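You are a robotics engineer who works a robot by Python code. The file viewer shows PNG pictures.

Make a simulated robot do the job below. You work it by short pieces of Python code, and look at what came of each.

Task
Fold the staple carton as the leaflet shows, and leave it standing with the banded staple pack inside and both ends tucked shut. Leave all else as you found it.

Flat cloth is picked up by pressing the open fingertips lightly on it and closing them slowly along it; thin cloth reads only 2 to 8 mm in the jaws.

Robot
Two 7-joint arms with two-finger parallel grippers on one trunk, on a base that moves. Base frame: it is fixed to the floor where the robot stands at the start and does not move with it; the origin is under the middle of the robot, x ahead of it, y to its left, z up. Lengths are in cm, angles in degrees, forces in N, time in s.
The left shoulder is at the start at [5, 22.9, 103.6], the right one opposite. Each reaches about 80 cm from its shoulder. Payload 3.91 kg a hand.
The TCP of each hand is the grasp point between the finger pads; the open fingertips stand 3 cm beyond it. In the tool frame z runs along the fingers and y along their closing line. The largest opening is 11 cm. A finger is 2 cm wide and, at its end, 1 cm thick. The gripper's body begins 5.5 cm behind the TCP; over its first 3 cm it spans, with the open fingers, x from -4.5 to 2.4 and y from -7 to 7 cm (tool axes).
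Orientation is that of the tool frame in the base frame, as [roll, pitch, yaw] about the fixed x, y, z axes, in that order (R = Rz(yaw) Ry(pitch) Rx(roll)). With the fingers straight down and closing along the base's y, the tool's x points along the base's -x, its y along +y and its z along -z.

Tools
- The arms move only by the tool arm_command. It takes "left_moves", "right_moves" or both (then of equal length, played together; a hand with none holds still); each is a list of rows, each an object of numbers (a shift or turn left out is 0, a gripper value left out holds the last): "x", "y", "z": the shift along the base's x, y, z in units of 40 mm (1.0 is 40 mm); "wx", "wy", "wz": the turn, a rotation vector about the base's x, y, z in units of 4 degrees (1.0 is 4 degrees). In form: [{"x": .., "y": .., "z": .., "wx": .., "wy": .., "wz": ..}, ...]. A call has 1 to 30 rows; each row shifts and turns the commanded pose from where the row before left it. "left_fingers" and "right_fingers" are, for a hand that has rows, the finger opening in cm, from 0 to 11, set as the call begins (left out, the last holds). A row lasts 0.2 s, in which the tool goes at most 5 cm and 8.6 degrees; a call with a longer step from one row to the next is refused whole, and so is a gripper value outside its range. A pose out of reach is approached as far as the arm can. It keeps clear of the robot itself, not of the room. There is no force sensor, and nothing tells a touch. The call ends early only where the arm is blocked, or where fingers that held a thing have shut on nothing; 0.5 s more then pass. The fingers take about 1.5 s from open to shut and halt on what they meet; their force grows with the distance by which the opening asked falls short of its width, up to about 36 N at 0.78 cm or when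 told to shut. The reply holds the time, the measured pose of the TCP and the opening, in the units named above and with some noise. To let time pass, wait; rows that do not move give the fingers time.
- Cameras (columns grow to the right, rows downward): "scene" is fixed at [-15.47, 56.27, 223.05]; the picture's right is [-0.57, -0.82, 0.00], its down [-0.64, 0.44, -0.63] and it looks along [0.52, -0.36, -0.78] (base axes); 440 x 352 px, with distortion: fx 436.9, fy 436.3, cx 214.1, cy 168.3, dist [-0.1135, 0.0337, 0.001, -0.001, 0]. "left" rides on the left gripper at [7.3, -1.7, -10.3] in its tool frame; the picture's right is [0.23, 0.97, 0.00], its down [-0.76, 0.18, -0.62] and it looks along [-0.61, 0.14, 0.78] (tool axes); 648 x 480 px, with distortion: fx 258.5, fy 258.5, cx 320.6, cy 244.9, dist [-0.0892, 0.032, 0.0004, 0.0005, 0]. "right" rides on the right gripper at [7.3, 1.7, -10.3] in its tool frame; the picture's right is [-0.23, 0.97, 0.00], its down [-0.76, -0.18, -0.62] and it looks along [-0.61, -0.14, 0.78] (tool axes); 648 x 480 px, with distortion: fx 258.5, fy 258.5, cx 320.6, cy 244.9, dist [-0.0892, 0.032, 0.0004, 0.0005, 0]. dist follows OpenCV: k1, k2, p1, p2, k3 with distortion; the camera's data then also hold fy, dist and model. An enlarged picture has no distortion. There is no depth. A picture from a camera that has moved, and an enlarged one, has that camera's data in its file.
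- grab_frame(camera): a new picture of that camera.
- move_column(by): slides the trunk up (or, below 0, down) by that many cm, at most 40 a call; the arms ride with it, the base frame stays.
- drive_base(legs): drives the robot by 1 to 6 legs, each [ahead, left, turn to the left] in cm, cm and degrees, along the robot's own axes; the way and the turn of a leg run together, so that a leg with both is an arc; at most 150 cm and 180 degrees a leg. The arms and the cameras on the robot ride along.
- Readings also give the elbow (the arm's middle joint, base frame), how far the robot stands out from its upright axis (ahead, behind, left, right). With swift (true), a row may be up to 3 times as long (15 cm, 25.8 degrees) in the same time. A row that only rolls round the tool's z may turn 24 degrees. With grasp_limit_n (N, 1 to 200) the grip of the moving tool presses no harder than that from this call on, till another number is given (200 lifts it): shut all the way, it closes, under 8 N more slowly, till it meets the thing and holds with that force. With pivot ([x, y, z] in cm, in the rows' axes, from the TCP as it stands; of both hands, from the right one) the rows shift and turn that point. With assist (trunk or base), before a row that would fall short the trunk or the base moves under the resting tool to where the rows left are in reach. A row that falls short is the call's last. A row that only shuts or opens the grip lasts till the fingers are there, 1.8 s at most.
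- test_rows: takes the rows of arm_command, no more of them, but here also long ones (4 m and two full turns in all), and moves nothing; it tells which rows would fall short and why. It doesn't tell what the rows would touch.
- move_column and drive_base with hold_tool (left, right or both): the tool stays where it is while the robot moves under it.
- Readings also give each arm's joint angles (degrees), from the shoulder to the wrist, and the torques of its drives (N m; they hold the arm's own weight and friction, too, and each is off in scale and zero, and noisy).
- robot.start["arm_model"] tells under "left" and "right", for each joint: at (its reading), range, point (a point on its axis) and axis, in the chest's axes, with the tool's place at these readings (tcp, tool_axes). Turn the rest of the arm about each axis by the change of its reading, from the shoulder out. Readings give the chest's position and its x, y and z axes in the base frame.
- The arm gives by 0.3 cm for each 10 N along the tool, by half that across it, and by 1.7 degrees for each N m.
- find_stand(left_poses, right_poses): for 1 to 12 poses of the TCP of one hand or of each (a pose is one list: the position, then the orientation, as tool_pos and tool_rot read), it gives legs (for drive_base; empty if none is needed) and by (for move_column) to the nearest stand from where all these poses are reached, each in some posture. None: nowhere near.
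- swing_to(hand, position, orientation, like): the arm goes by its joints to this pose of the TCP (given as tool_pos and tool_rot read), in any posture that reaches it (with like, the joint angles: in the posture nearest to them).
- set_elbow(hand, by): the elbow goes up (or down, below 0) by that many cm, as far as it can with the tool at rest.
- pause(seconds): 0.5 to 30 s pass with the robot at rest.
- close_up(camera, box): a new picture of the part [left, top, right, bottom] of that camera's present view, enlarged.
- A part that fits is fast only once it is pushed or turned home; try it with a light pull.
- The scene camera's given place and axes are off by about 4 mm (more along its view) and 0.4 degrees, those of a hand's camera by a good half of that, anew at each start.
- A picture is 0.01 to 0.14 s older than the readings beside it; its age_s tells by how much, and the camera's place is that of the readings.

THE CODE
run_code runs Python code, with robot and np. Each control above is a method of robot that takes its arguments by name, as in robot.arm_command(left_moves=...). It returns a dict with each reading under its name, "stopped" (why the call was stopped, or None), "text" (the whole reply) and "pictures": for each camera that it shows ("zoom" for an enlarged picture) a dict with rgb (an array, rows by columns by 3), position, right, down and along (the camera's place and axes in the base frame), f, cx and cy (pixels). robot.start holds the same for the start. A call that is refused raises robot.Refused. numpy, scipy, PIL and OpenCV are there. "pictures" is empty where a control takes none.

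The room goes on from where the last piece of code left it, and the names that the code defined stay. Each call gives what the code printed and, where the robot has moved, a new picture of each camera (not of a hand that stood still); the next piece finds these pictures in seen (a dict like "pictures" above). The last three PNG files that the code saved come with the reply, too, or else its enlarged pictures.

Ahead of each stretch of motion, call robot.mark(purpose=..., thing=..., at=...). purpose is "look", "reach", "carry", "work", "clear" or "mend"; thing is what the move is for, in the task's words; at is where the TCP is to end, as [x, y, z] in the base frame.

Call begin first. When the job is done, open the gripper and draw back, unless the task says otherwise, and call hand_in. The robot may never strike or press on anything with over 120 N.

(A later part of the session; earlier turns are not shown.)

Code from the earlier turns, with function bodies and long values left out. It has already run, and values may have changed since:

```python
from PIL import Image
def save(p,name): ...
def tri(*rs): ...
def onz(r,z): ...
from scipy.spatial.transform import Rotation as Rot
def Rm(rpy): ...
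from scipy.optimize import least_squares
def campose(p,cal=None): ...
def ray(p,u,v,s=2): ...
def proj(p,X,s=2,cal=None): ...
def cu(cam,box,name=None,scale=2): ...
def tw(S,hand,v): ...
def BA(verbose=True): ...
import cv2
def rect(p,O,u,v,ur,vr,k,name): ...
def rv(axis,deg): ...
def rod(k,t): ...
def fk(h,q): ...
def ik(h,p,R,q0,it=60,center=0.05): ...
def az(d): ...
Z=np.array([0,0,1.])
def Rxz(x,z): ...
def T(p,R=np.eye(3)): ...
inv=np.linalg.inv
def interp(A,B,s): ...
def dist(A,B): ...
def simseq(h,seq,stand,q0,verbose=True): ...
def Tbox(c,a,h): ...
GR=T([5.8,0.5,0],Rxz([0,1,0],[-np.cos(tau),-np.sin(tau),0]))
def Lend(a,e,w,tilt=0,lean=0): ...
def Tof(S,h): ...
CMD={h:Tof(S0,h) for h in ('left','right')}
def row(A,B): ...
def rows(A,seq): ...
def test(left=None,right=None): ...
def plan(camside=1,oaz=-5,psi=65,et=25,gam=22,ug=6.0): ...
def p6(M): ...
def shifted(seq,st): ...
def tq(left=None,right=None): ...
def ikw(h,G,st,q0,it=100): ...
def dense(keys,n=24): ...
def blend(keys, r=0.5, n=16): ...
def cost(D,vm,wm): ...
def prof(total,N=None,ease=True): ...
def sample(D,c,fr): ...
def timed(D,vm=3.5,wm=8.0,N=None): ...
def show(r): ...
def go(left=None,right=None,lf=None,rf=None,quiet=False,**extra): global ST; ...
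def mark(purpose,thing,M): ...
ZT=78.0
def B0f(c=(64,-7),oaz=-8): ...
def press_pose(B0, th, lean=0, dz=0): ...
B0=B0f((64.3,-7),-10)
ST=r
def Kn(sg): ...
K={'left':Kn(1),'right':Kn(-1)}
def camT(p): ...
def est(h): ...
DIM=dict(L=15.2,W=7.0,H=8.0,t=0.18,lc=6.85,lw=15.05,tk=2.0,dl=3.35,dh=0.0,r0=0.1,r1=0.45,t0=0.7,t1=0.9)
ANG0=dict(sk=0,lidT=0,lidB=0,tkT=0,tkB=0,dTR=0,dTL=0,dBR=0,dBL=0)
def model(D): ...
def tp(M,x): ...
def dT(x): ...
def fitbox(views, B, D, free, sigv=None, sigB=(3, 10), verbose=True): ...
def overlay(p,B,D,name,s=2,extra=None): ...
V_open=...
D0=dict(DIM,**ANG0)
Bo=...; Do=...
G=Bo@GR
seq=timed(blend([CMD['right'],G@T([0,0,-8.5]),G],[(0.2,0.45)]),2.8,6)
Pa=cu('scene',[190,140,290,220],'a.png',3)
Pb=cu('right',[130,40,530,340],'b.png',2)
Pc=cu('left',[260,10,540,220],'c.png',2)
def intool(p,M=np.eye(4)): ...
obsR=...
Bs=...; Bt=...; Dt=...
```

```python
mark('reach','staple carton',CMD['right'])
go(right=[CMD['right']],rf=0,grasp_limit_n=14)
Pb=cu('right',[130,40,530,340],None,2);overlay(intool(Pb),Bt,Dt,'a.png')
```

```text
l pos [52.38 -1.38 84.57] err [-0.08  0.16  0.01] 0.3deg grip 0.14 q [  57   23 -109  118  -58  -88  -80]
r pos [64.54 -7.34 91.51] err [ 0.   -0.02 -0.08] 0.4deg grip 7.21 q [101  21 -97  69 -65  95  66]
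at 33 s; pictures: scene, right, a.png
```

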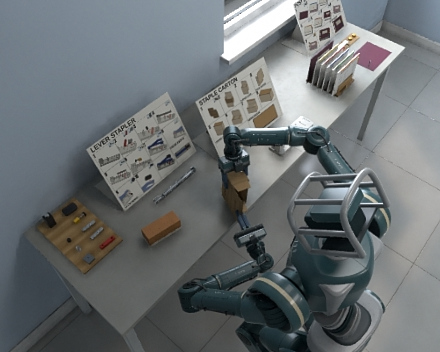

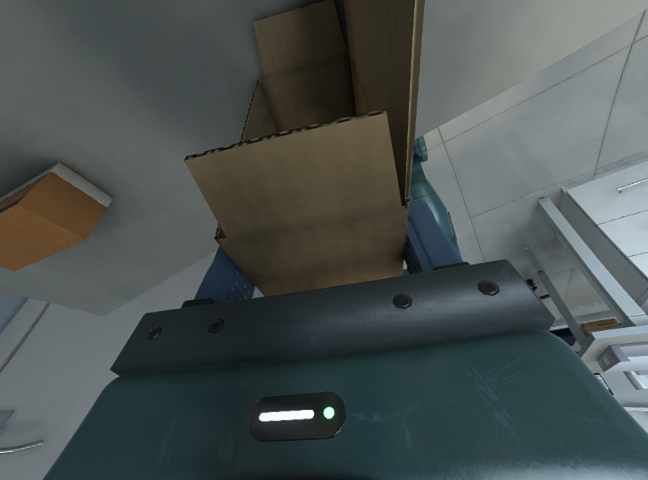

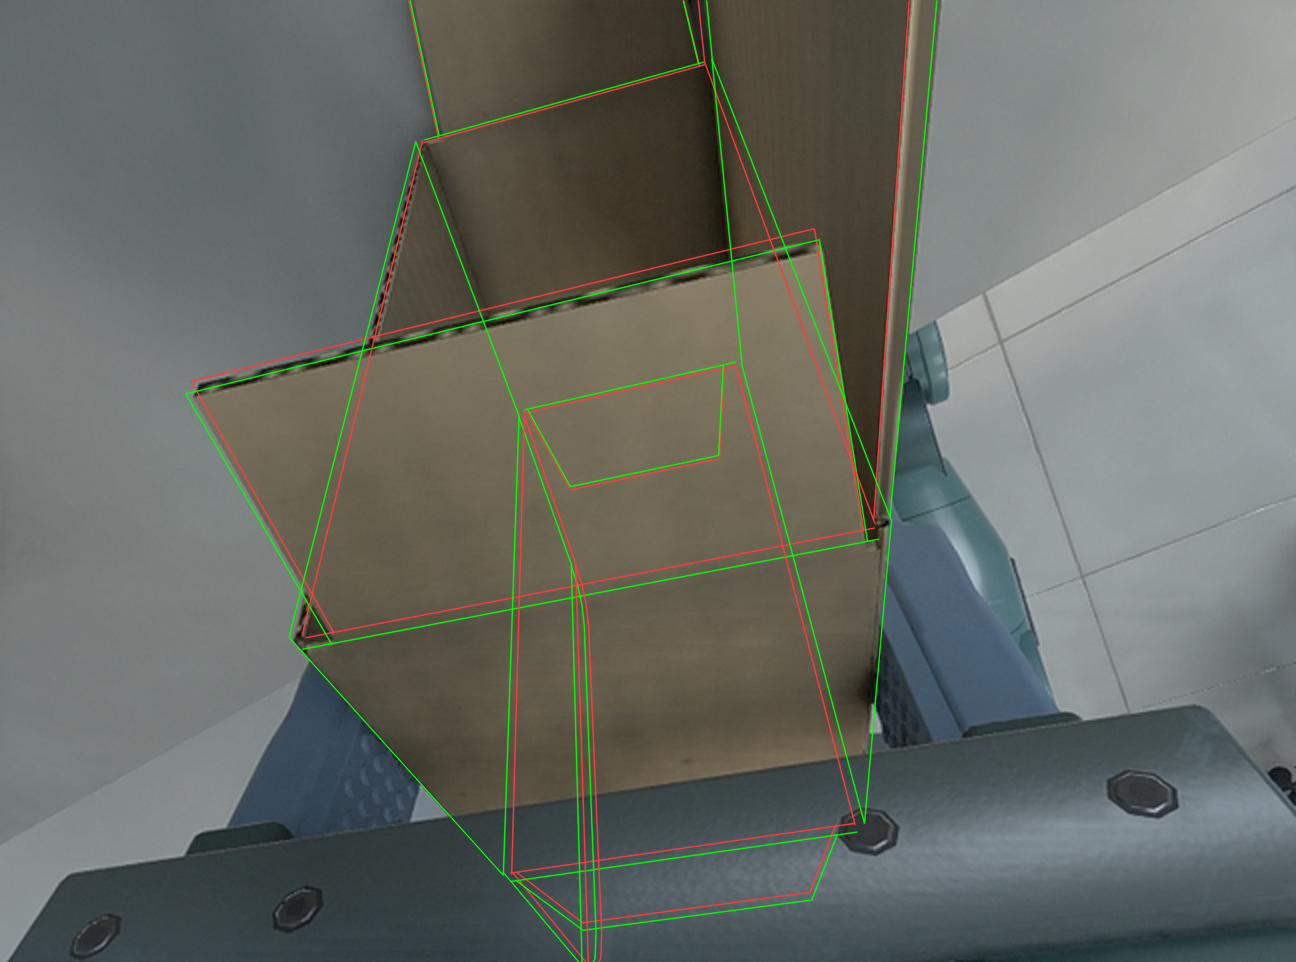

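```python
def gboxes(h,g):
    sg=-1 if h=='left' else 1
    b={'body':([-2.5,-6,-10],[2.5,6,-5.5]),'motor':([-4.6,-1.7,-10.5],[-2.4,1.7,-5.8]),'flange':([-4,-4,-15],[4,4,-10]),'wrist':([-5.5,-5.5,-24],[5.5,5.5,-15]),'cam':([6.2,1.9*sg-2,-13.6],[10.3,1.9*sg+2,-9.3]),'brk':([2,1.9*sg-1,-13],[7,1.9*sg+1,-10.5])}
    for nm,s in (('A',-1),('B',1)):
        for k,th,z0,z1 in (('t',1.0,0.8,3),('f',1.5,-5.5,0.8)):
            y=sorted([s*g/2,s*(g/2+th)]);b[nm+k]=([-1,y[0],z0],[1,y[1],z1])
    return {k:(np.array(l,float),np.array(u_,float)) for k,(l,u_) in b.items()}
def bpts(l,u_,st=0.7):
    ax=[np.linspace(l[i],u_[i],int((u_[i]-l[i])/st)+2) for i in range(3)];G=np.stack(np.meshgrid(*ax),-1).reshape(-1,3)
    return G[((G==l)|(G==u_)).any(1)]
def sdbox(Pn,l,u_):
    q=np.maximum(l-Pn,Pn-u_);return np.linalg.norm(np.maximum(q,0),axis=1)+np.minimum(q.max(1),0)
def cpts(D):
    P,_=model(D);out={}
    def quad(a,b,c,d):
        r=[]
        for io in 'io':
            A_,B_,C_,D_=[P[x+io] for x in (a,b,c,d)]
            s=np.linspace(0,1,int(np.linalg.norm(B_-A_)/0.35)+2)[:,None,None];t=np.linspace(0,1,int(np.linalg.norm(D_-A_)/0.25)+2)[None,:,None]
            r.append(((A_*(1-s)+B_*s)*(1-t)+(D_*(1-s)+C_*s)*t).reshape(-1,3))
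        return np.vstack(r)
    for en in 'TB':
        out['lid'+en]=quad(en+'Ll0',en+'Rl0',en+'Rl1',en+'Ll1');out['tk'+en]=np.vstack([quad(en+'Lk0',en+'Rk0',en+'Rk1',en+'Lk1'),quad(en+'Lk1',en+'Rk1',en+'Rk3',en+'Lk3')])
        for sd in 'RL': out['d'+en+sd]=quad(en+sd+'r0',en+sd+'r1',en+sd+'d1',en+sd+'d0')
    out['wall']=np.vstack([quad('TLhw','TRhw','BRtw','BLtw'),quad('TLtw','TRtw','BRhw','BLhw'),quad('TRsh','TRst','BRsh','BRst'),quad('TLsh','TLst','BLsh','BLst')])
    return out
def clear(ML,g,MR,D,B=None,skip=(),cp=None):
    B=MR@Bt if B is None else B;cp=cp or cpts(D);gl=gboxes('left',g);res=[]
    for k,Pn in cp.items():
        if k in skip: continue
        Q=tp(inv(ML)@B,Pn);res+=[(round(float(sdbox(Q,*bx).min()),2),n,k) for n,bx in gl.items()]
    gr={k:tp(MR,bpts(*bx)) for k,bx in gboxes('right',7.2).items()}
    hh=min((round(float(sdbox(tp(inv(ML),Q),*bx).min()),1),n,k) for k,Q in gr.items() for n,bx in gl.items())
    zb=min(tp(B,Pn)[:,2].min() for Pn in cp.values())-ZT;zr=min(Q[:,2].min() for Q in gr.values())-ZT
    return min(res),hh,'box z %.1f rhand z %.1f'%(zb,zr)
Dc=dict(Dt);Dc.update(ANG0);Dc.update(W=6.85,L=15.25,H=7.95)
BW=6.85;BH=7.95;BL=15.25
ETOP=T([0,BH/2,-BW/2]);EBOT=T([0,-BH/2,BW/2],rv([1,0,0],180))
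def B1f(c,psi,et,up_=15):
    a=-az(psi);a1=a*np.cos(np.radians(up_))+Z*np.sin(np.radians(up_));n=np.cross(a,Z);up=np.cross(n,a1)
    return Tbox(np.array(c,float),a1,-(rv(a1,et)@up))
def stand_now(): 
    return (ST['chest position'][0],ST['chest position'][1],ST['robot x, y, heading'][2],ST['chest position'][2])
B1=B1f([64,-6,95.5],68,28)
E1=B1@EBOT
LL=[(nm,E1@Lend(*ar)) for nm,ar in (('app',(-9.3,6,5.5,25)),('dustL',(-9.3,3,3.4,25)),('dustR',(9.3,3,3.4,25)),('over',(1,11,1,5)),('fork',(1,7.5,0,0)),('fold',(1,5.3,-4,65)),('over',(1,9,-2,15)),('V',(1,1,5,15)),('push',(1,0,5,0)))]
simseq('left',LL,stand_now(),ST['left_joint angles']);simseq('right',[('b',B1@inv(Bt))],stand_now(),ST['right_joint angles'])
print(tq(left=[m for n,m in LL],right=[B1@inv(Bt)]*len(LL)))
print(inv(CMD['right']@Bt@EBOT)@CMD['left'])
```

```text
l app       [ 65  31 -38 117  59 -83 -48] err 0.0 0.0 worst 0.0 elbow [36. 36. 93.] wrist [ 47.  16. 113.]
l dustL     [ 67  30 -45 112  57 -78 -49] err 0.0 0.0 worst 0.0 elbow [37. 35. 94.] wrist [ 50.  15. 112.]
l dustR     [ 94  12 -68 112  57 -79 -15] err 0.0 0.0 worst 0.0 elbow [ 43.  26. 106.] wrist [ 43.  -2. 117.]
l over      [109  22 -69  91  96 -83 -43] err 0.0 0.0 worst 0.0 elbow [ 39.  31. 114.] wrist [ 51.   7. 127.]
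l fork      [108  17 -73  82  98 -83 -47] err 0.0 0.0 worst 0.0 elbow [ 40.  29. 113.] wrist [ 55.   5. 126.]
l fold      [ 83  23 -78 116   1 -61   4] err 0.0 0.0 worst 0.0 elbow [ 40.  32. 100.] wrist [ 46.   3. 106.]
l over      [107  22 -72  93  87 -73 -39] err 0.0 0.0 worst 0.0 elbow [ 39.  31. 113.] wrist [ 51.   6. 125.]
l V         [ 99  26 -79 109  74 -66 -26] err 0.0 0.0 worst 0.0 elbow [ 39.  33. 108.] wrist [ 48.   5. 115.]
l push      [101  19 -79  95  91 -74 -39] err 0.0 0.0 worst 0.0 elbow [ 41.  30. 110.] wrist [ 53.   4. 117.]
r b         [ 58  64 -63 113 -27  21  77] err 0.0 0.0 worst 0.0 elbow [ 38. -53.  96.] wrist [ 57. -30.  97.]
every row is in reach
[[ 0.97  0.01  0.24 -1.61]
 [ 0.24  0.01 -0.97  8.45]
 [-0.01  1.    0.01 -0.11]
 [ 0.    0.    0.    1.  ]]
at 33 s; pictures: scene
```

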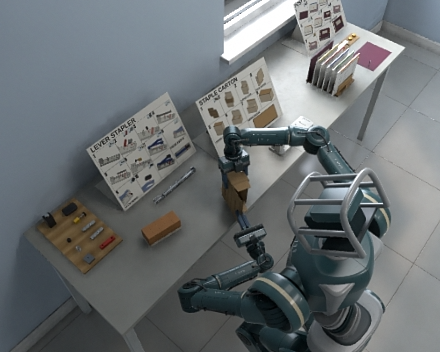

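```python
def sm(x): x=np.clip(x,0,1);return x*x*(3-2*x)
Bs0=CMD['right']@Bt;hdir=Bs0[:3,1]
App=E1@Lend(-9.4,6,5.0,25)
Lret=T(-4.3*hdir)@CMD['left']
print(dist(Lret,App),dist(Bs0,B1))
N=20;fr=prof(0,N)
ls=[interp(CMD['left'],Lret,s) for s in (0.25,0.65,1)];rs=[CMD['right'],CMD['right'],T([0,0,0.7])@CMD['right']]
for s in fr:
    B=interp(T([0,0,0.7])@Bs0,B1,s);B[2,3]+=2.5*np.sin(np.pi*s);rs.append(B@inv(Bt))
    M=interp(Lret,App,s);M[:3,3]+=np.sin(np.pi*s)*np.array([-1.5,2.5,1.5]);ls.append(M)
cp=cpts(Dc)
for a_,b_ in zip(ls,rs): print(clear(a_,1.6,b_,Dc,cp=cp))
print(tq(left=ls,right=rs))
print(np.max([dist(a_,b_) for a_,b_ in zip(ls[:-1],ls[1:])],0),np.max([dist(a_,b_) for a_,b_ in zip(rs[:-1],rs[1:])],0))
```

```text
(np.float64(23.52900621622636), np.float64(114.6974838541982)) (np.float64(9.528723842738096), np.float64(100.26631183877265))
((0.69, 'Bf', 'tkB'), (9.9, 'At', 'At'), 'box z 0.1 rhand z 10.3')
((0.7, 'At', 'tkB'), (11.6, 'At', 'At'), 'box z 0.1 rhand z 10.3')
((1.0, 'At', 'tkB'), (13.2, 'At', 'At'), 'box z 0.8 rhand z 11.0')
((0.95, 'At', 'tkB'), (13.2, 'Bt', 'At'), 'box z 1.1 rhand z 11.3')
((0.83, 'At', 'tkB'), (13.1, 'Bt', 'At'), 'box z 1.5 rhand z 11.8')
((0.72, 'At', 'tkB'), (13.1, 'Bt', 'At'), 'box z 1.9 rhand z 12.3')
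((0.61, 'At', 'tkB'), (13.1, 'Bt', 'At'), 'box z 2.2 rhand z 12.8')
((0.59, 'At', 'tkB'), (13.2, 'Bt', 'At'), 'box z 2.4 rhand z 13.3')
((0.67, 'At', 'tkB'), (13.4, 'Bt', 'At'), 'box z 2.7 rhand z 13.7')
((0.7, 'Bt', 'tkB'), (13.6, 'Bt', 'At'), 'box z 2.9 rhand z 14.1')
((0.7, 'Bt', 'tkB'), (13.8, 'Bt', 'At'), 'box z 3.0 rhand z 14.4')
((0.77, 'Bt', 'tkB'), (13.9, 'Bt', 'At'), 'box z 3.2 rhand z 14.7')
((0.88, 'Bt', 'tkB'), (14.0, 'Bt', 'At'), 'box z 3.3 rhand z 14.9')
((1.05, 'Bt', 'tkB'), (14.1, 'Bt', 'At'), 'box z 3.4 rhand z 15.1')
((1.3, 'Bt', 'tkB'), (14.1, 'Bt', 'At'), 'box z 3.4 rhand z 15.3')
((1.57, 'Bt', 'tkB'), (14.2, 'Bt', 'At'), 'box z 3.5 rhand z 14.7')
((1.87, 'Bt', 'tkB'), (14.2, 'Bt', 'At'), 'box z 3.5 rhand z 13.7')
((2.26, 'Bt', 'tkB'), (14.3, 'Bt', 'At'), 'box z 3.5 rhand z 12.6')
((2.71, 'Bt', 'tkB'), (14.3, 'Bt', 'At'), 'box z 3.4 rhand z 11.5')
((2.68, 'At', 'dBL'), (14.4, 'At', 'Bt'), 'box z 3.4 rhand z 10.5')
((2.38, 'At', 'dBL'), (14.2, 'At', 'Bt'), 'box z 3.3 rhand z 9.4')
((2.17, 'At', 'dBL'), (13.9, 'At', 'Bt'), 'box z 3.3 rhand z 8.5')
((2.11, 'At', 'dBL'), (13.8, 'At', 'Bt'), 'box z 3.4 rhand z 8.0')
every row is in reach
[1.72 6.04] [0.89 5.28]
at 33 s; pictures: scene
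```

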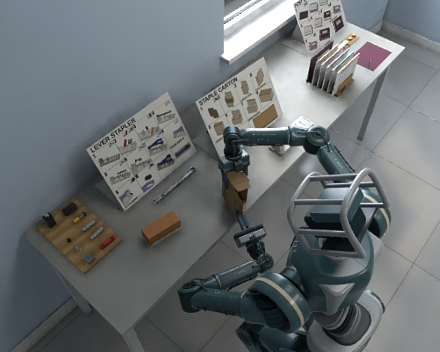

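```python
Lret=T(-5.0*hdir)@CMD['left']
N=17;fr=prof(0,N)
ls=[interp(CMD['left'],Lret,s) for s in (0.25,0.65,1)];rs=[CMD['right'],CMD['right'],T([0,0,0.7])@CMD['right']]
for s in fr:
    B=interp(T([0,0,0.7])@Bs0,B1,s);B[2,3]+=2.5*np.sin(np.pi*s);rs.append(B@inv(Bt))
    M=interp(Lret,App,s);M[:3,3]+=np.sin(np.pi*s)*np.array([-2.2,3,2.5]);ls.append(M)
print([clear(a_,1.6,b_,Dc,cp=cp)[0][0] for a_,b_ in zip(ls,rs)])
t=tq(left=ls,right=rs);print(t)
if 'every' in t:
    mark('clear','bottom lid of the staple carton',Lret)
    go(left=[CMD['left']],lf=1.6,quiet=True)
    mark('carry','staple carton',rs[-1])
    go(left=ls,right=rs)
    Pa=cu('scene',[175,125,295,221],'a.png',3);Pb=cu('right',[130,40,530,340],None,2);overlay(intool(Pb),Bt,Dt,'b.png');Pc=cu('left',[200,90,500,312],'c.png',2)
```

```text
[0.69, 0.7, 1.59, 1.59, 1.62, 1.67, 1.73, 1.81, 1.88, 1.88, 1.85, 1.79, 1.75, 2.0, 2.32, 2.62, 3.03, 2.84, 2.32, 2.11]
left hand would fall short: row 9, 10, 11, 12 (row 9: joint 4 at its end; short by 0.9 cm and 4.0 degrees
at 33 s; pictures: scene
```

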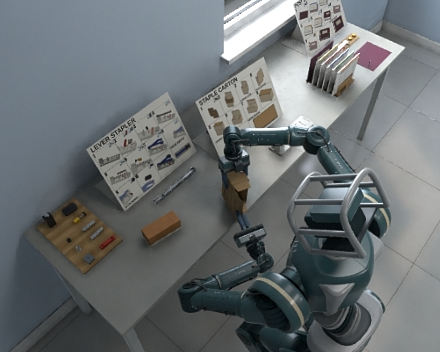

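```python
ls=[interp(CMD['left'],Lret,s) for s in (0.25,0.65,1)];rs=[CMD['right'],CMD['right'],T([0,0,0.7])@CMD['right']]
for s in fr:
    B=interp(T([0,0,0.7])@Bs0,B1,s);B[:3,3]+=np.array([2.2,-0.8,2.0])*np.sin(np.pi*s);rs.append(B@inv(Bt))
    M=interp(Lret,App,s);M[:3,3]+=np.sin(np.pi*s)*np.array([0.3,1.0,2.5]);ls.append(M)
print([clear(a_,1.6,b_,Dc,cp=cp)[0][0] for a_,b_ in zip(ls,rs)])
print('max x',max(tp(b_@Bt,cp['tkT'])[:,0].max() for b_ in rs))
t=tq(left=ls,right=rs);print(t)
if 'every' in t:
    mark('clear','bottom lid of the staple carton',Lret)
    go(left=[CMD['left']],lf=1.6,quiet=True)
    mark('carry','staple carton',rs[-1])
    go(left=ls,right=rs)
    Pa=cu('scene',[175,125,295,221],'a.png',3);Pb=cu('right',[130,40,530,340],None,2);overlay(intool(Pb),Bt,Dt,'b.png');Pc=cu('left',[200,90,500,312],'c.png',2)
```

```text
[0.69, 0.7, 1.59, 1.51, 1.39, 1.36, 1.38, 1.48, 1.55, 1.5, 1.45, 1.41, 1.41, 1.51, 1.78, 2.12, 2.59, 2.65, 2.26, 2.11]
max x 76.32741346744382
every row is in reach
l pos [ 60.51   8.04 102.66] err [0.   0.08 0.06] 0.4deg grip 1.59 q [ 62  27 -33 116  57 -88 -52]
r pos [ 62.39 -11.15  96.49] err [ 0.2   0.01 -0.1 ] 0.3deg grip 7.21 q [ 60  64 -66 112 -23  21  73]
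at 38 s; pictures: scene, right, left, a.png, b.png, c.png
```

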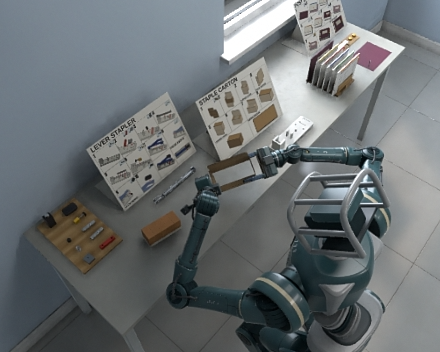

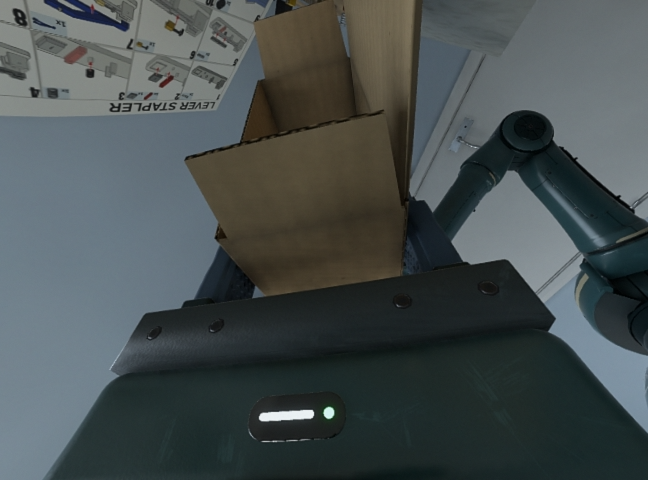

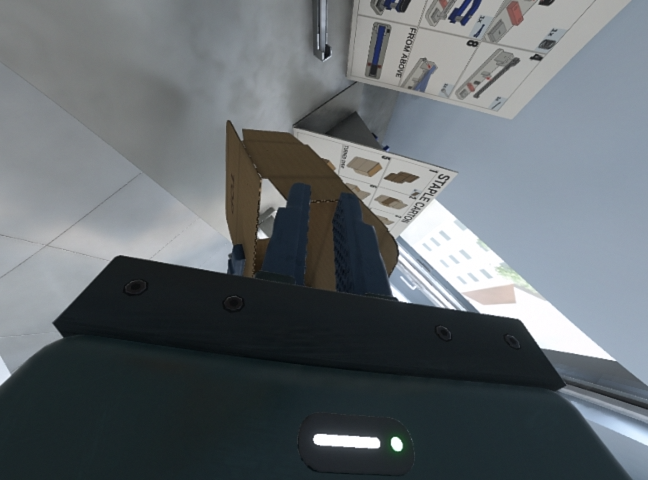

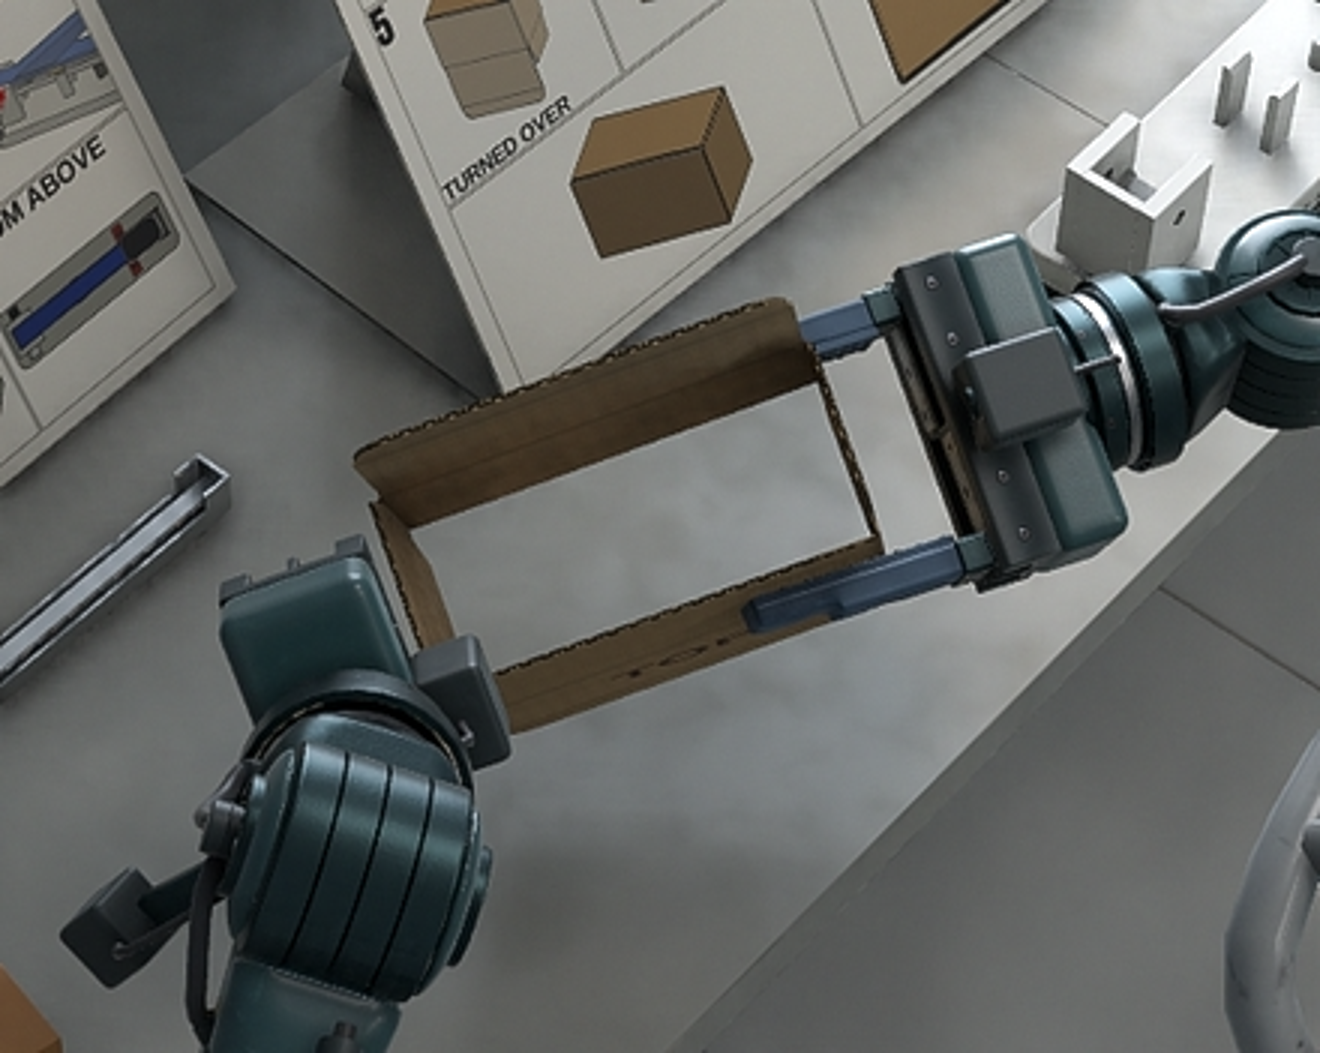

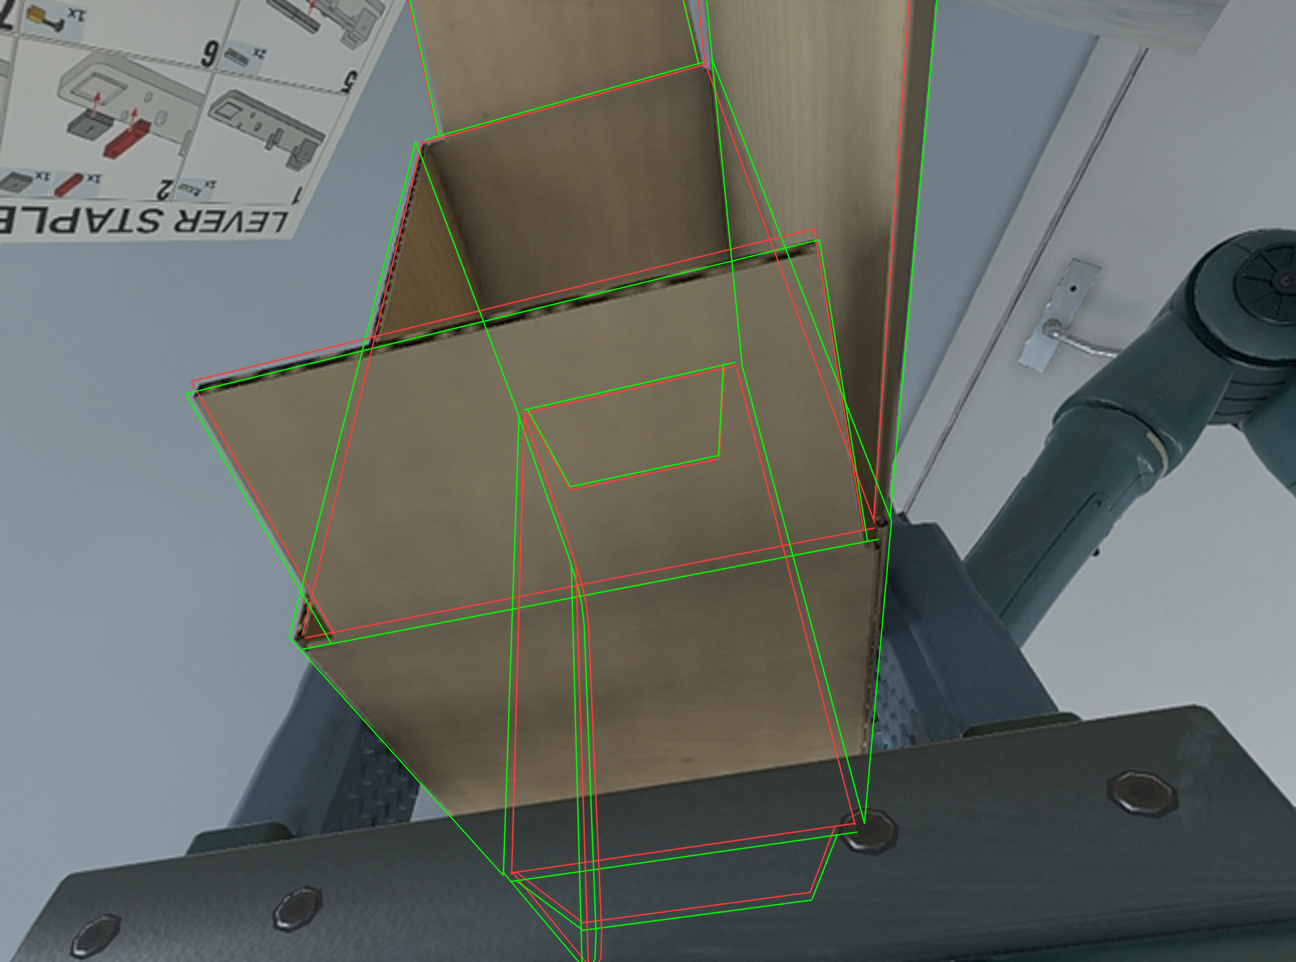

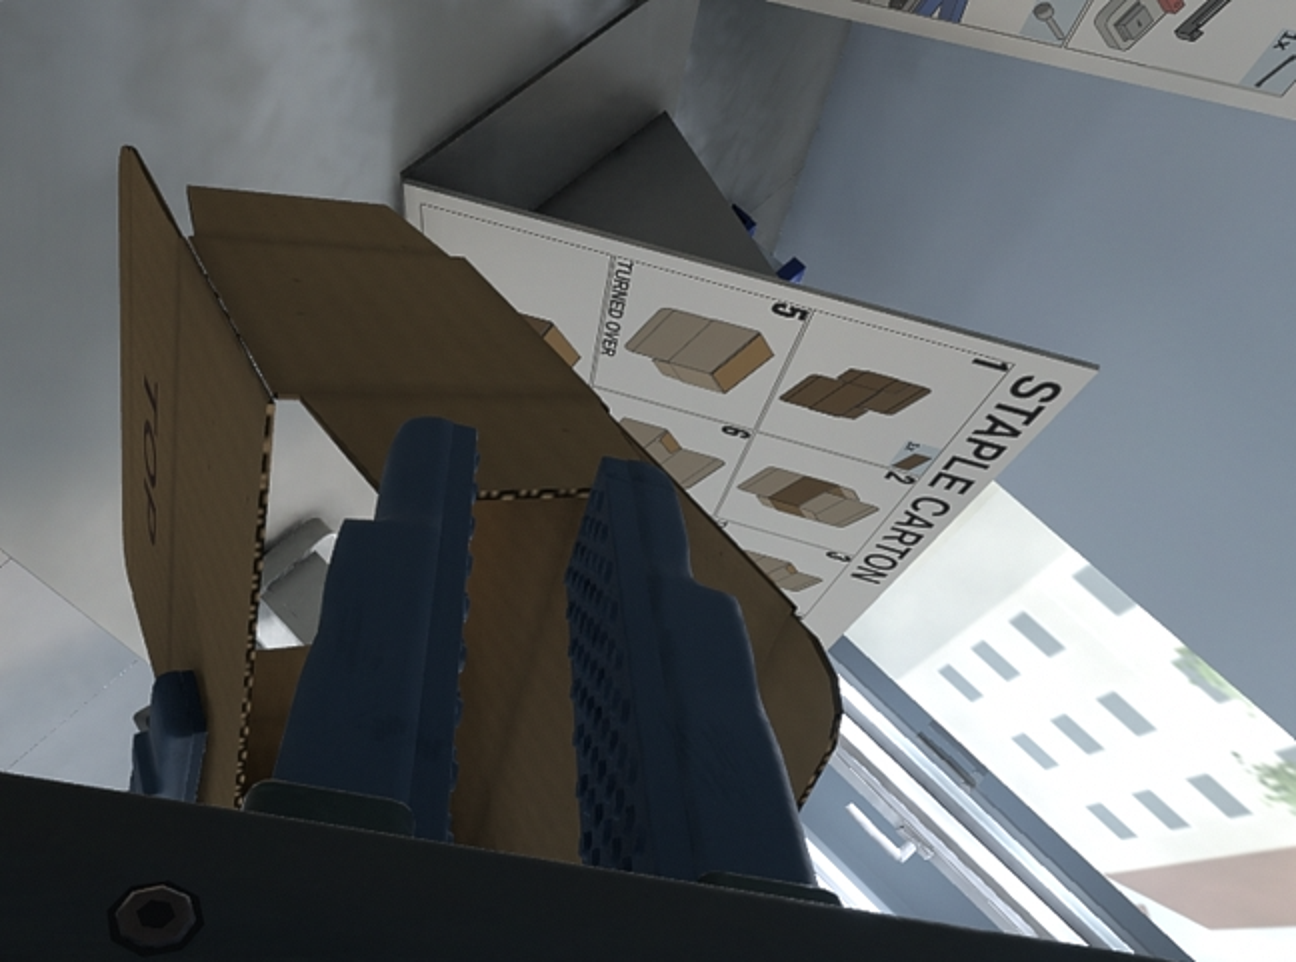

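```python
obsL={'BLsto':(274,397),'BLtwo':(265,403),'BLr1o':(304,398),'TLsho':(192,236),'TLd0o':(191,185),'TLd1o':(386,206),'TLsto':(465,258),'TLr1o':(450,257),'BLl1i':(790,603),'BLl1o':(797,604),('BLtwo','BRtwo'):(233,808),('BLtwi','BRtwi'):(243,808),('BLd0o','BLd1o'):(530,490),('TLl0o','TRl0o'):(0,0)}
del obsL[('TLl0o','TRl0o')]
obsS={'BRtwo':(883,542),('BLtwo','BRtwo'):(500,677),'BLd0o':(370,505),'TLtwi':(412,528),'TRtwi':(819,381),('BLk3o','BRk3o'):(580,365)}
obsR2={'TRd1o':(194,399),'TRd1i':(198,386),'TRd0o':(820,249),'TRd0i':(815,237),'TLtwo':(422,147),'TRtwo':(295,641),('TRl0o','TRl1o'):(937,0)}
Bt,Dt,_=fitbox([(intool(Pb),2,obsR2)],Bt,dict(Dt,W=6.83,L=15.25,H=7.95),dict(sk=0.3,lidT=1,dTR=0.5,t0=0.05,t1=0.05),sigv=[(0.01,0.01)],sigB=(0.3,0.7))
print(inv(Bt))
Bw,Dw,Bs=fitbox([(intool(Pc,CMD['left']),2,obsL),(Pa,3,obsS),(intool(Pb,CMD['right']),2,obsR2)],CMD['right']@Bt,Dt,dict(sk=2,lidB=5,lidT=2,dBL=1,dTR=0.5,W=0.05,L=0.05,H=0.05,lc=0.05,dl=0.05),sigv=[(0.2,0.3),(0.3,0.3),(0.15,0.3)])
overlay(intool(Pc,CMD['left']),Bs[0],Dw,'a.png');overlay(Pa,Bs[1],Dw,'b.png',3)
BLf=Bs[0];print(inv(BLf@EBOT)@CMD['left']@T([0,0,3]))
```

```text
cost 1.5 dB [-0.02 -0.15 -0.08  0.13 -0.29  0.28] +- [0.05 0.03 0.04 0.22 0.19 0.16]
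{'sk': (-0.18, 0.29), 'lidT': (0.17, 0.53), 'dTR': (-0.46, 0.46), 't0': (0.65, 0.04), 't1': (0.9, 0.03)}
views [[-0. -0. -0.  0. -0.  0.]]
bad []
[[-0.25  0.   -0.97  5.57]
 [ 0.97  0.   -0.25  0.56]
 [ 0.   -1.   -0.    0.11]
 [ 0.    0.    0.    1.  ]]
cost 15.7 dB [-0.02  0.1   0.11  0.31 -0.14 -0.02] +- [0.12 0.14 0.13 0.24 0.23 0.23]
{'sk': (0.32, 0.32), 'lidB': (-1.5, 0.54), 'lidT': (0.24, 0.25), 'dBL': (-0.06, 0.62), 'dTR': (-0.29, 0.42), 'W': (6.83, 0.03), 'L': (15.26, 0.04), 'H': (7.93, 0.05), 'lc': (6.8, 0.05), 'dl': (3.43, 0.03)}
views [[-0.02  0.29  0.22  0.11 -0.13  0.08]
 [-0.04 -0.15  0.04  0.02 -0.   -0.  ]
 [ 0.02 -0.1  -0.13 -0.13  0.13 -0.08]]
bad [(0, 'BLr1o', array([-6.6, -2.5]))]
[[-1.    0.01  0.01 -9.41]
 [-0.01  0.41 -0.91  6.21]
 [-0.01 -0.91 -0.41  5.07]
 [ 0.    0.    0.    1.  ]]
at 38 s; pictures: a.png, b.png
```

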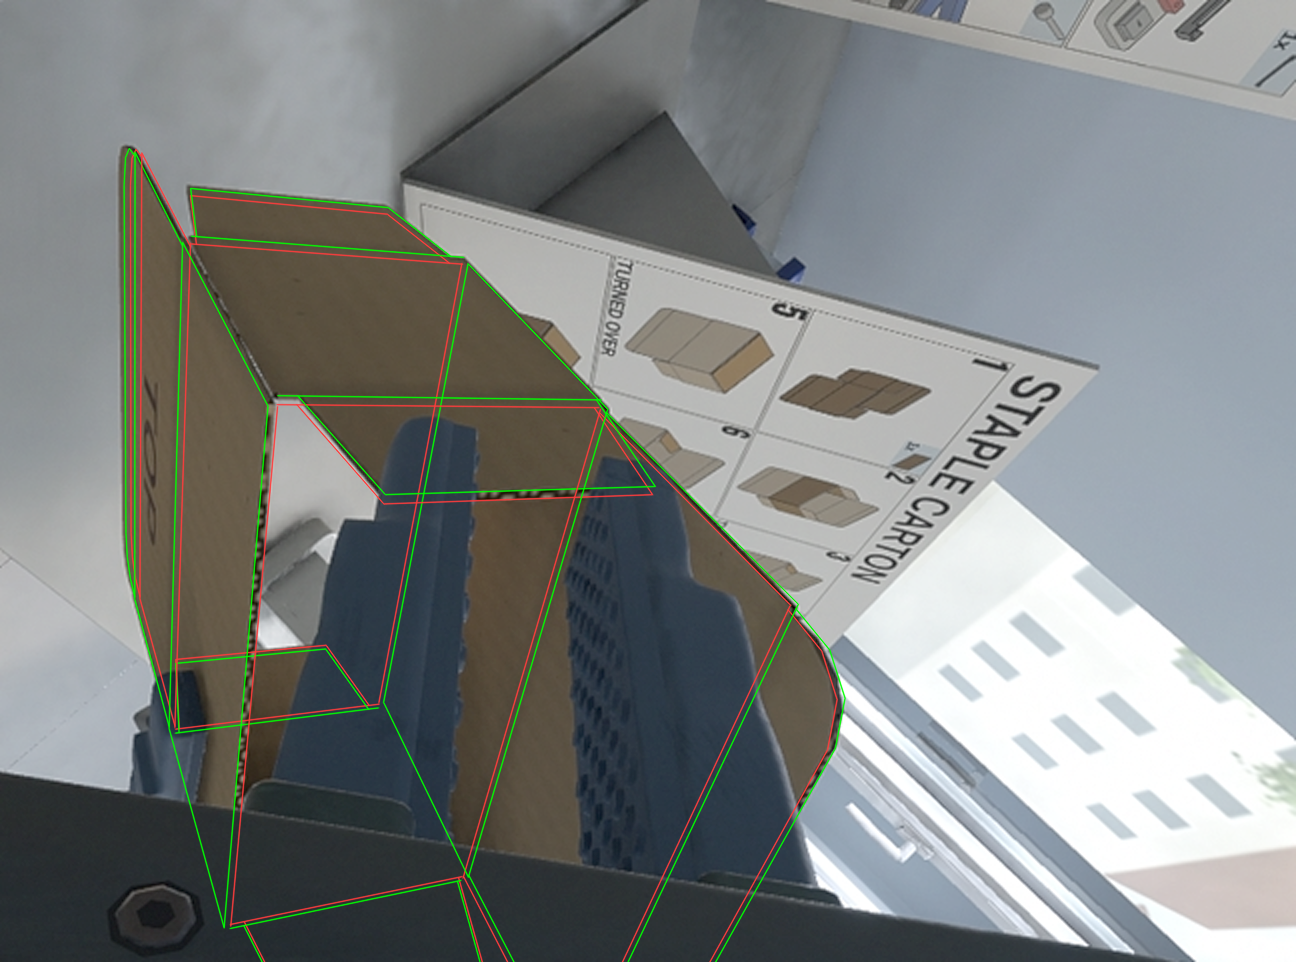

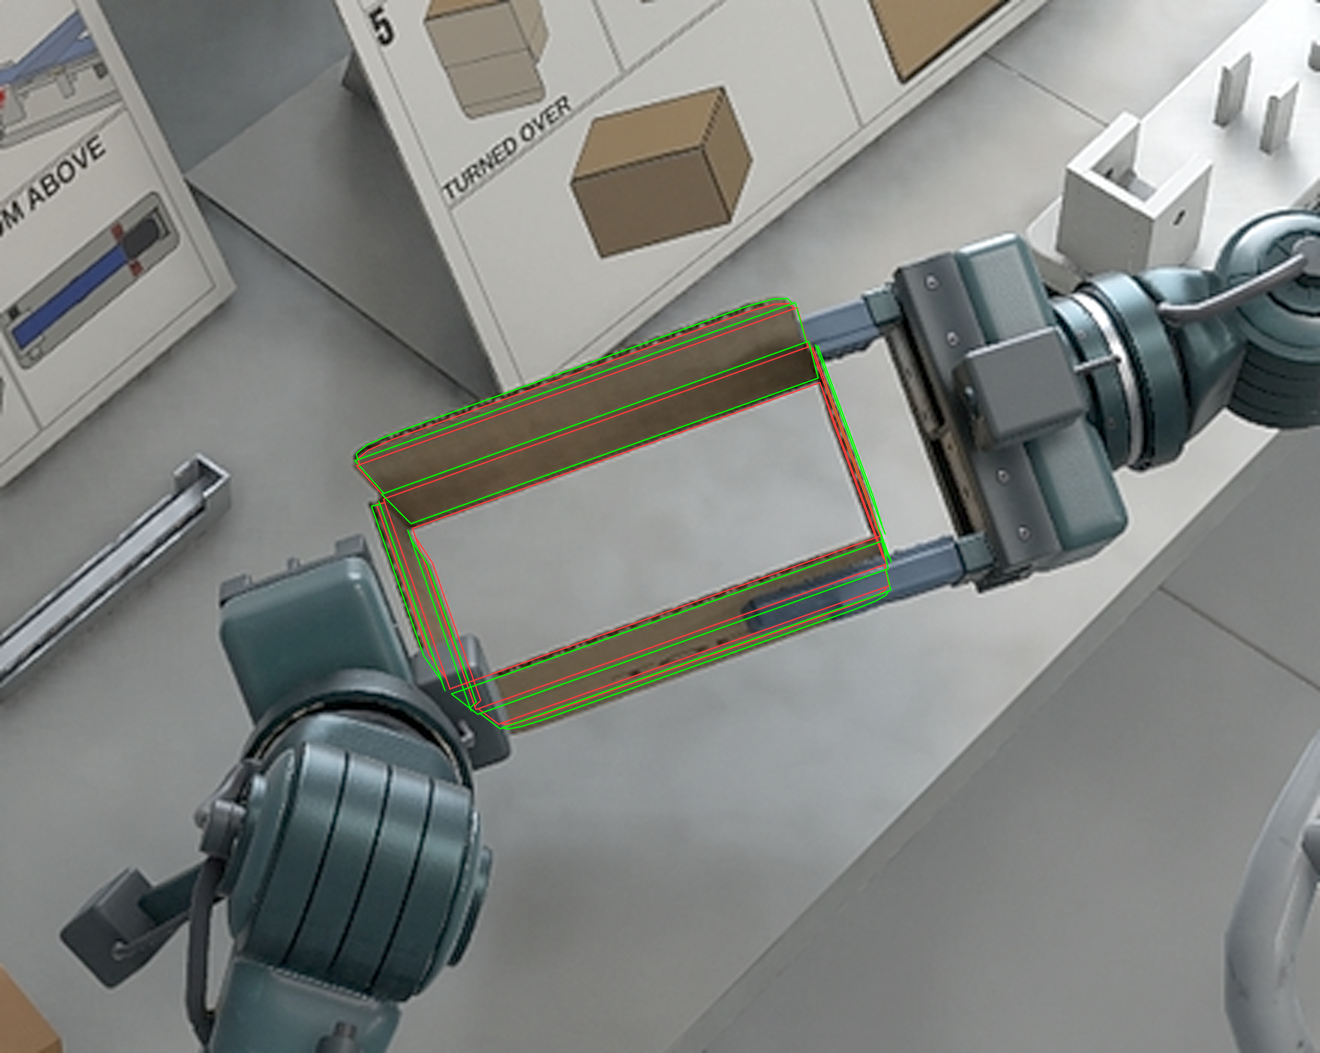

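```python
Dc=dict(Dw);Dc.update(ANG0);BW,BH,BL=Dc['W'],Dc['H'],Dc['L']
ETOP=T([0,BH/2,-BW/2]);EBOT=T([0,-BH/2,BW/2],rv([1,0,0],180))
E1=BLf@EBOT
def dustkeys(E,s,deep=-1.0,w=3.4,tilt=25,off=0.68,lean=0):
    return [E@Lend(s*a,e+off,w,tilt,lean) for a,e in ((9.4,2.25),(8.0,2.2),(6.9,1.7),(5.7,1.0),(4.65,0.3),(4.6,deep))]
k=dustkeys(E1,-1)
s1=timed(blend([CMD['left']]+k,[(0.3,0.5)]+[0.5]*4),1.0,5)
s2=timed(blend([k[-1],E1@Lend(-4.2,3.5,3.4,25),E1@Lend(0,5.3,3.4,25)]),1.8,5)
cp=cpts(Dc)
print(min(clear(M,1.6,CMD['right'],Dc,B=BLf,skip=['dBL'],cp=cp)[0] for M in s1+s2),len(s1),len(s2),tq(left=s1+s2))
mark('work','bottom dust flap of the staple carton',k[-1])
go(left=s1+[s1[-1]]*2+s2)
Pa=cu('scene',[185,140,285,220],'a.png',2);Pc=cu('left',[160,20,520,290],'c.png',2)
```

```text
(0.82, 'Af', 'wall') 11 6 every row is in reach
l pos [ 59.14  -1.34 104.99] err [ 0.2  -0.11 -0.01] 0.4deg grip 1.59 q [ 70  13 -42 115  48 -94 -39]
r pos [ 62.41 -11.13  96.5 ] err [ 0.22  0.03 -0.09] 0.3deg grip 7.21 q [ 60  64 -66 112 -23  21  73]
at 42 s; pictures: scene, left, a.png, c.png
```

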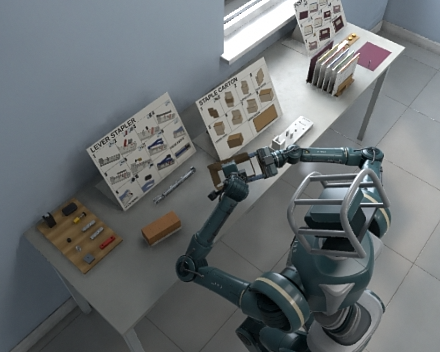

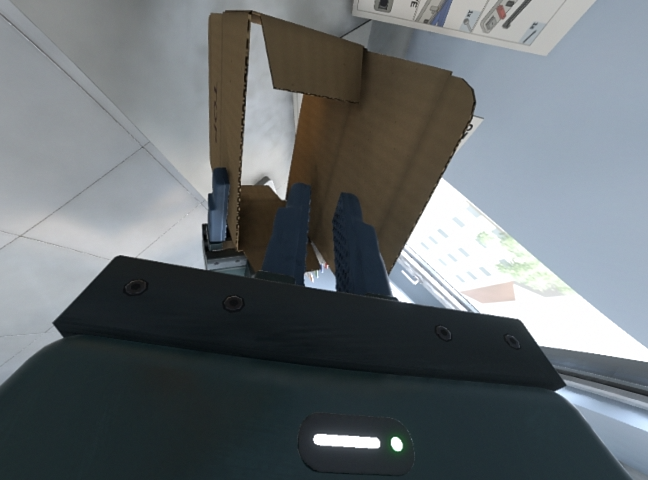

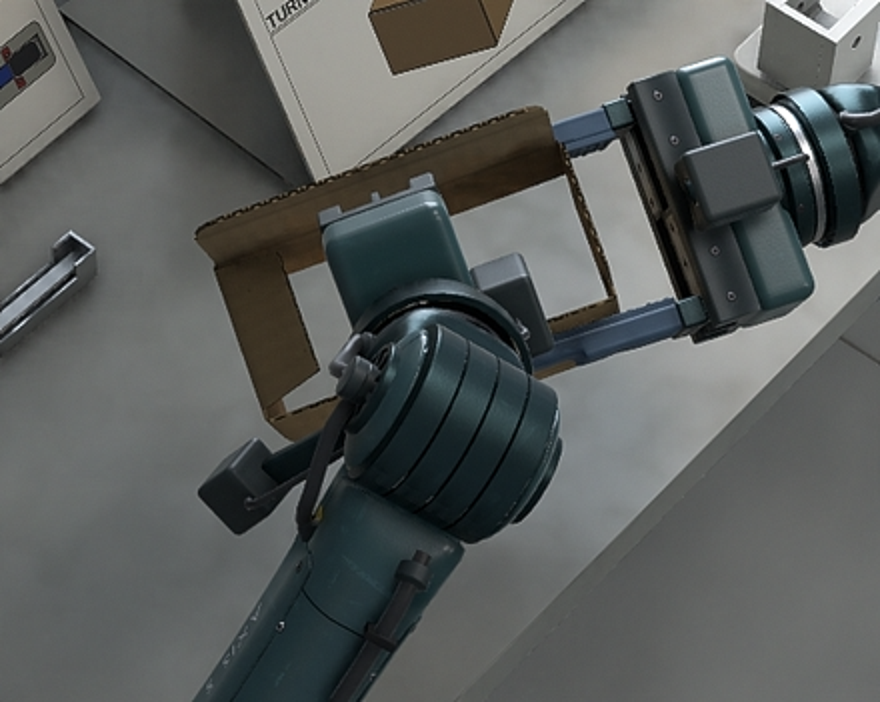

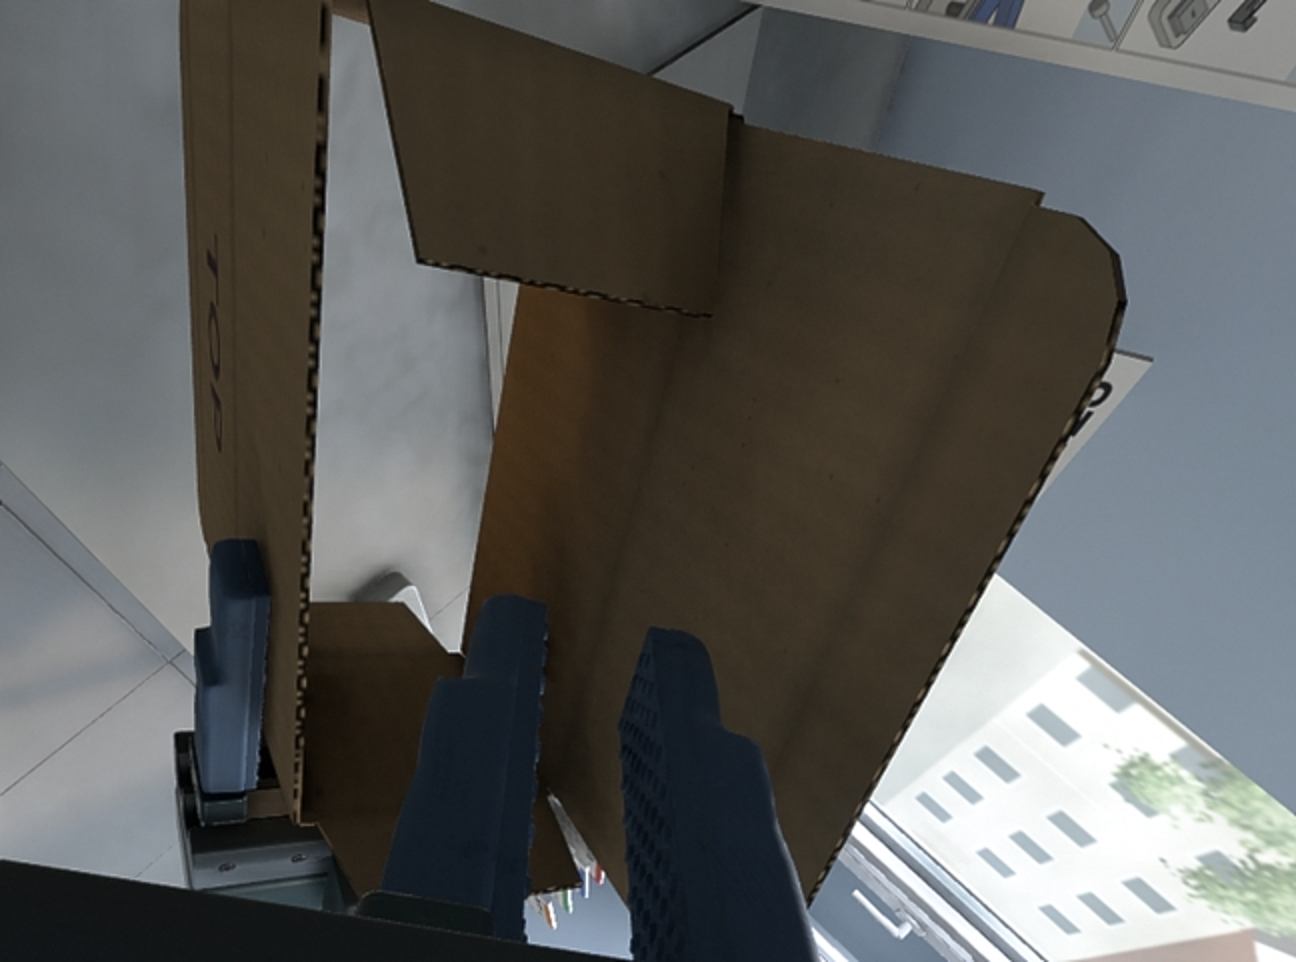

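```python
obsL={'BLtwo':(321,2),'BLtwi':(333,5),'BRtwo':(294,822),'BRtwi':(301,823),'BLd1o':(415,264),'BLd0o':(713,318),'BLl1i':(1043,192),'BRd0i':(578,885),'BRr1i':(317,823),('BLk3i','BRk3i'):(806,900),'TRd1i':(405,603),'TRtwi':(466,655)}
obsL=list(obsL.items())+[(('BLk3i','BRk3i'),(1107,350)),(('BLl0i','BLl1i'),(760,127))]
Bw,Dw,Bs=fitbox([(intool(Pc,CMD['left']),2,obsL),(Pa,2,{'BLd1o':(319,371),'BLd0o':(279,252),'BRtwo':(619,300)})],BLf,dict(Dc,dBL=80),dict(sk=1,lidB=5,dBL=30,W=0.05,L=0.05,lc=0.08,tk=0.1,t0=0.05,t1=0.05,r1=0.05),sigv=[(0.01,0.01),(0.4,0.3)],sigB=(0.3,0.5))
overlay(intool(Pc,CMD['left']),Bs[0],Dw,'a.png')
```

```text
cost 20.4 dB [ 0.01 -0.12 -0.05  0.7  -0.06 -0.4 ] +- [0.03 0.06 0.04 0.36 0.13 0.18]
{'sk': (1.19, 0.27), 'lidB': (-4.08, 1.11), 'dBL': (54.28, 0.95), 'W': (6.8, 0.04), 'L': (15.18, 0.05), 'lc': (6.83, 0.08), 'tk': (1.86, 0.04), 't0': (0.67, 0.04), 't1': (0.87, 0.03), 'r1': (0.39, 0.04)}
views [[ 0.   -0.   -0.    0.   -0.   -0.  ]
 [ 0.01 -0.07 -0.   -0.02  0.18  0.  ]]
bad [(0, 'TRd1i', array([6.4, 0.6])), (0, 'TRtwi', array([-2.6, -4.4]))]
at 42 s; pictures: a.png
```

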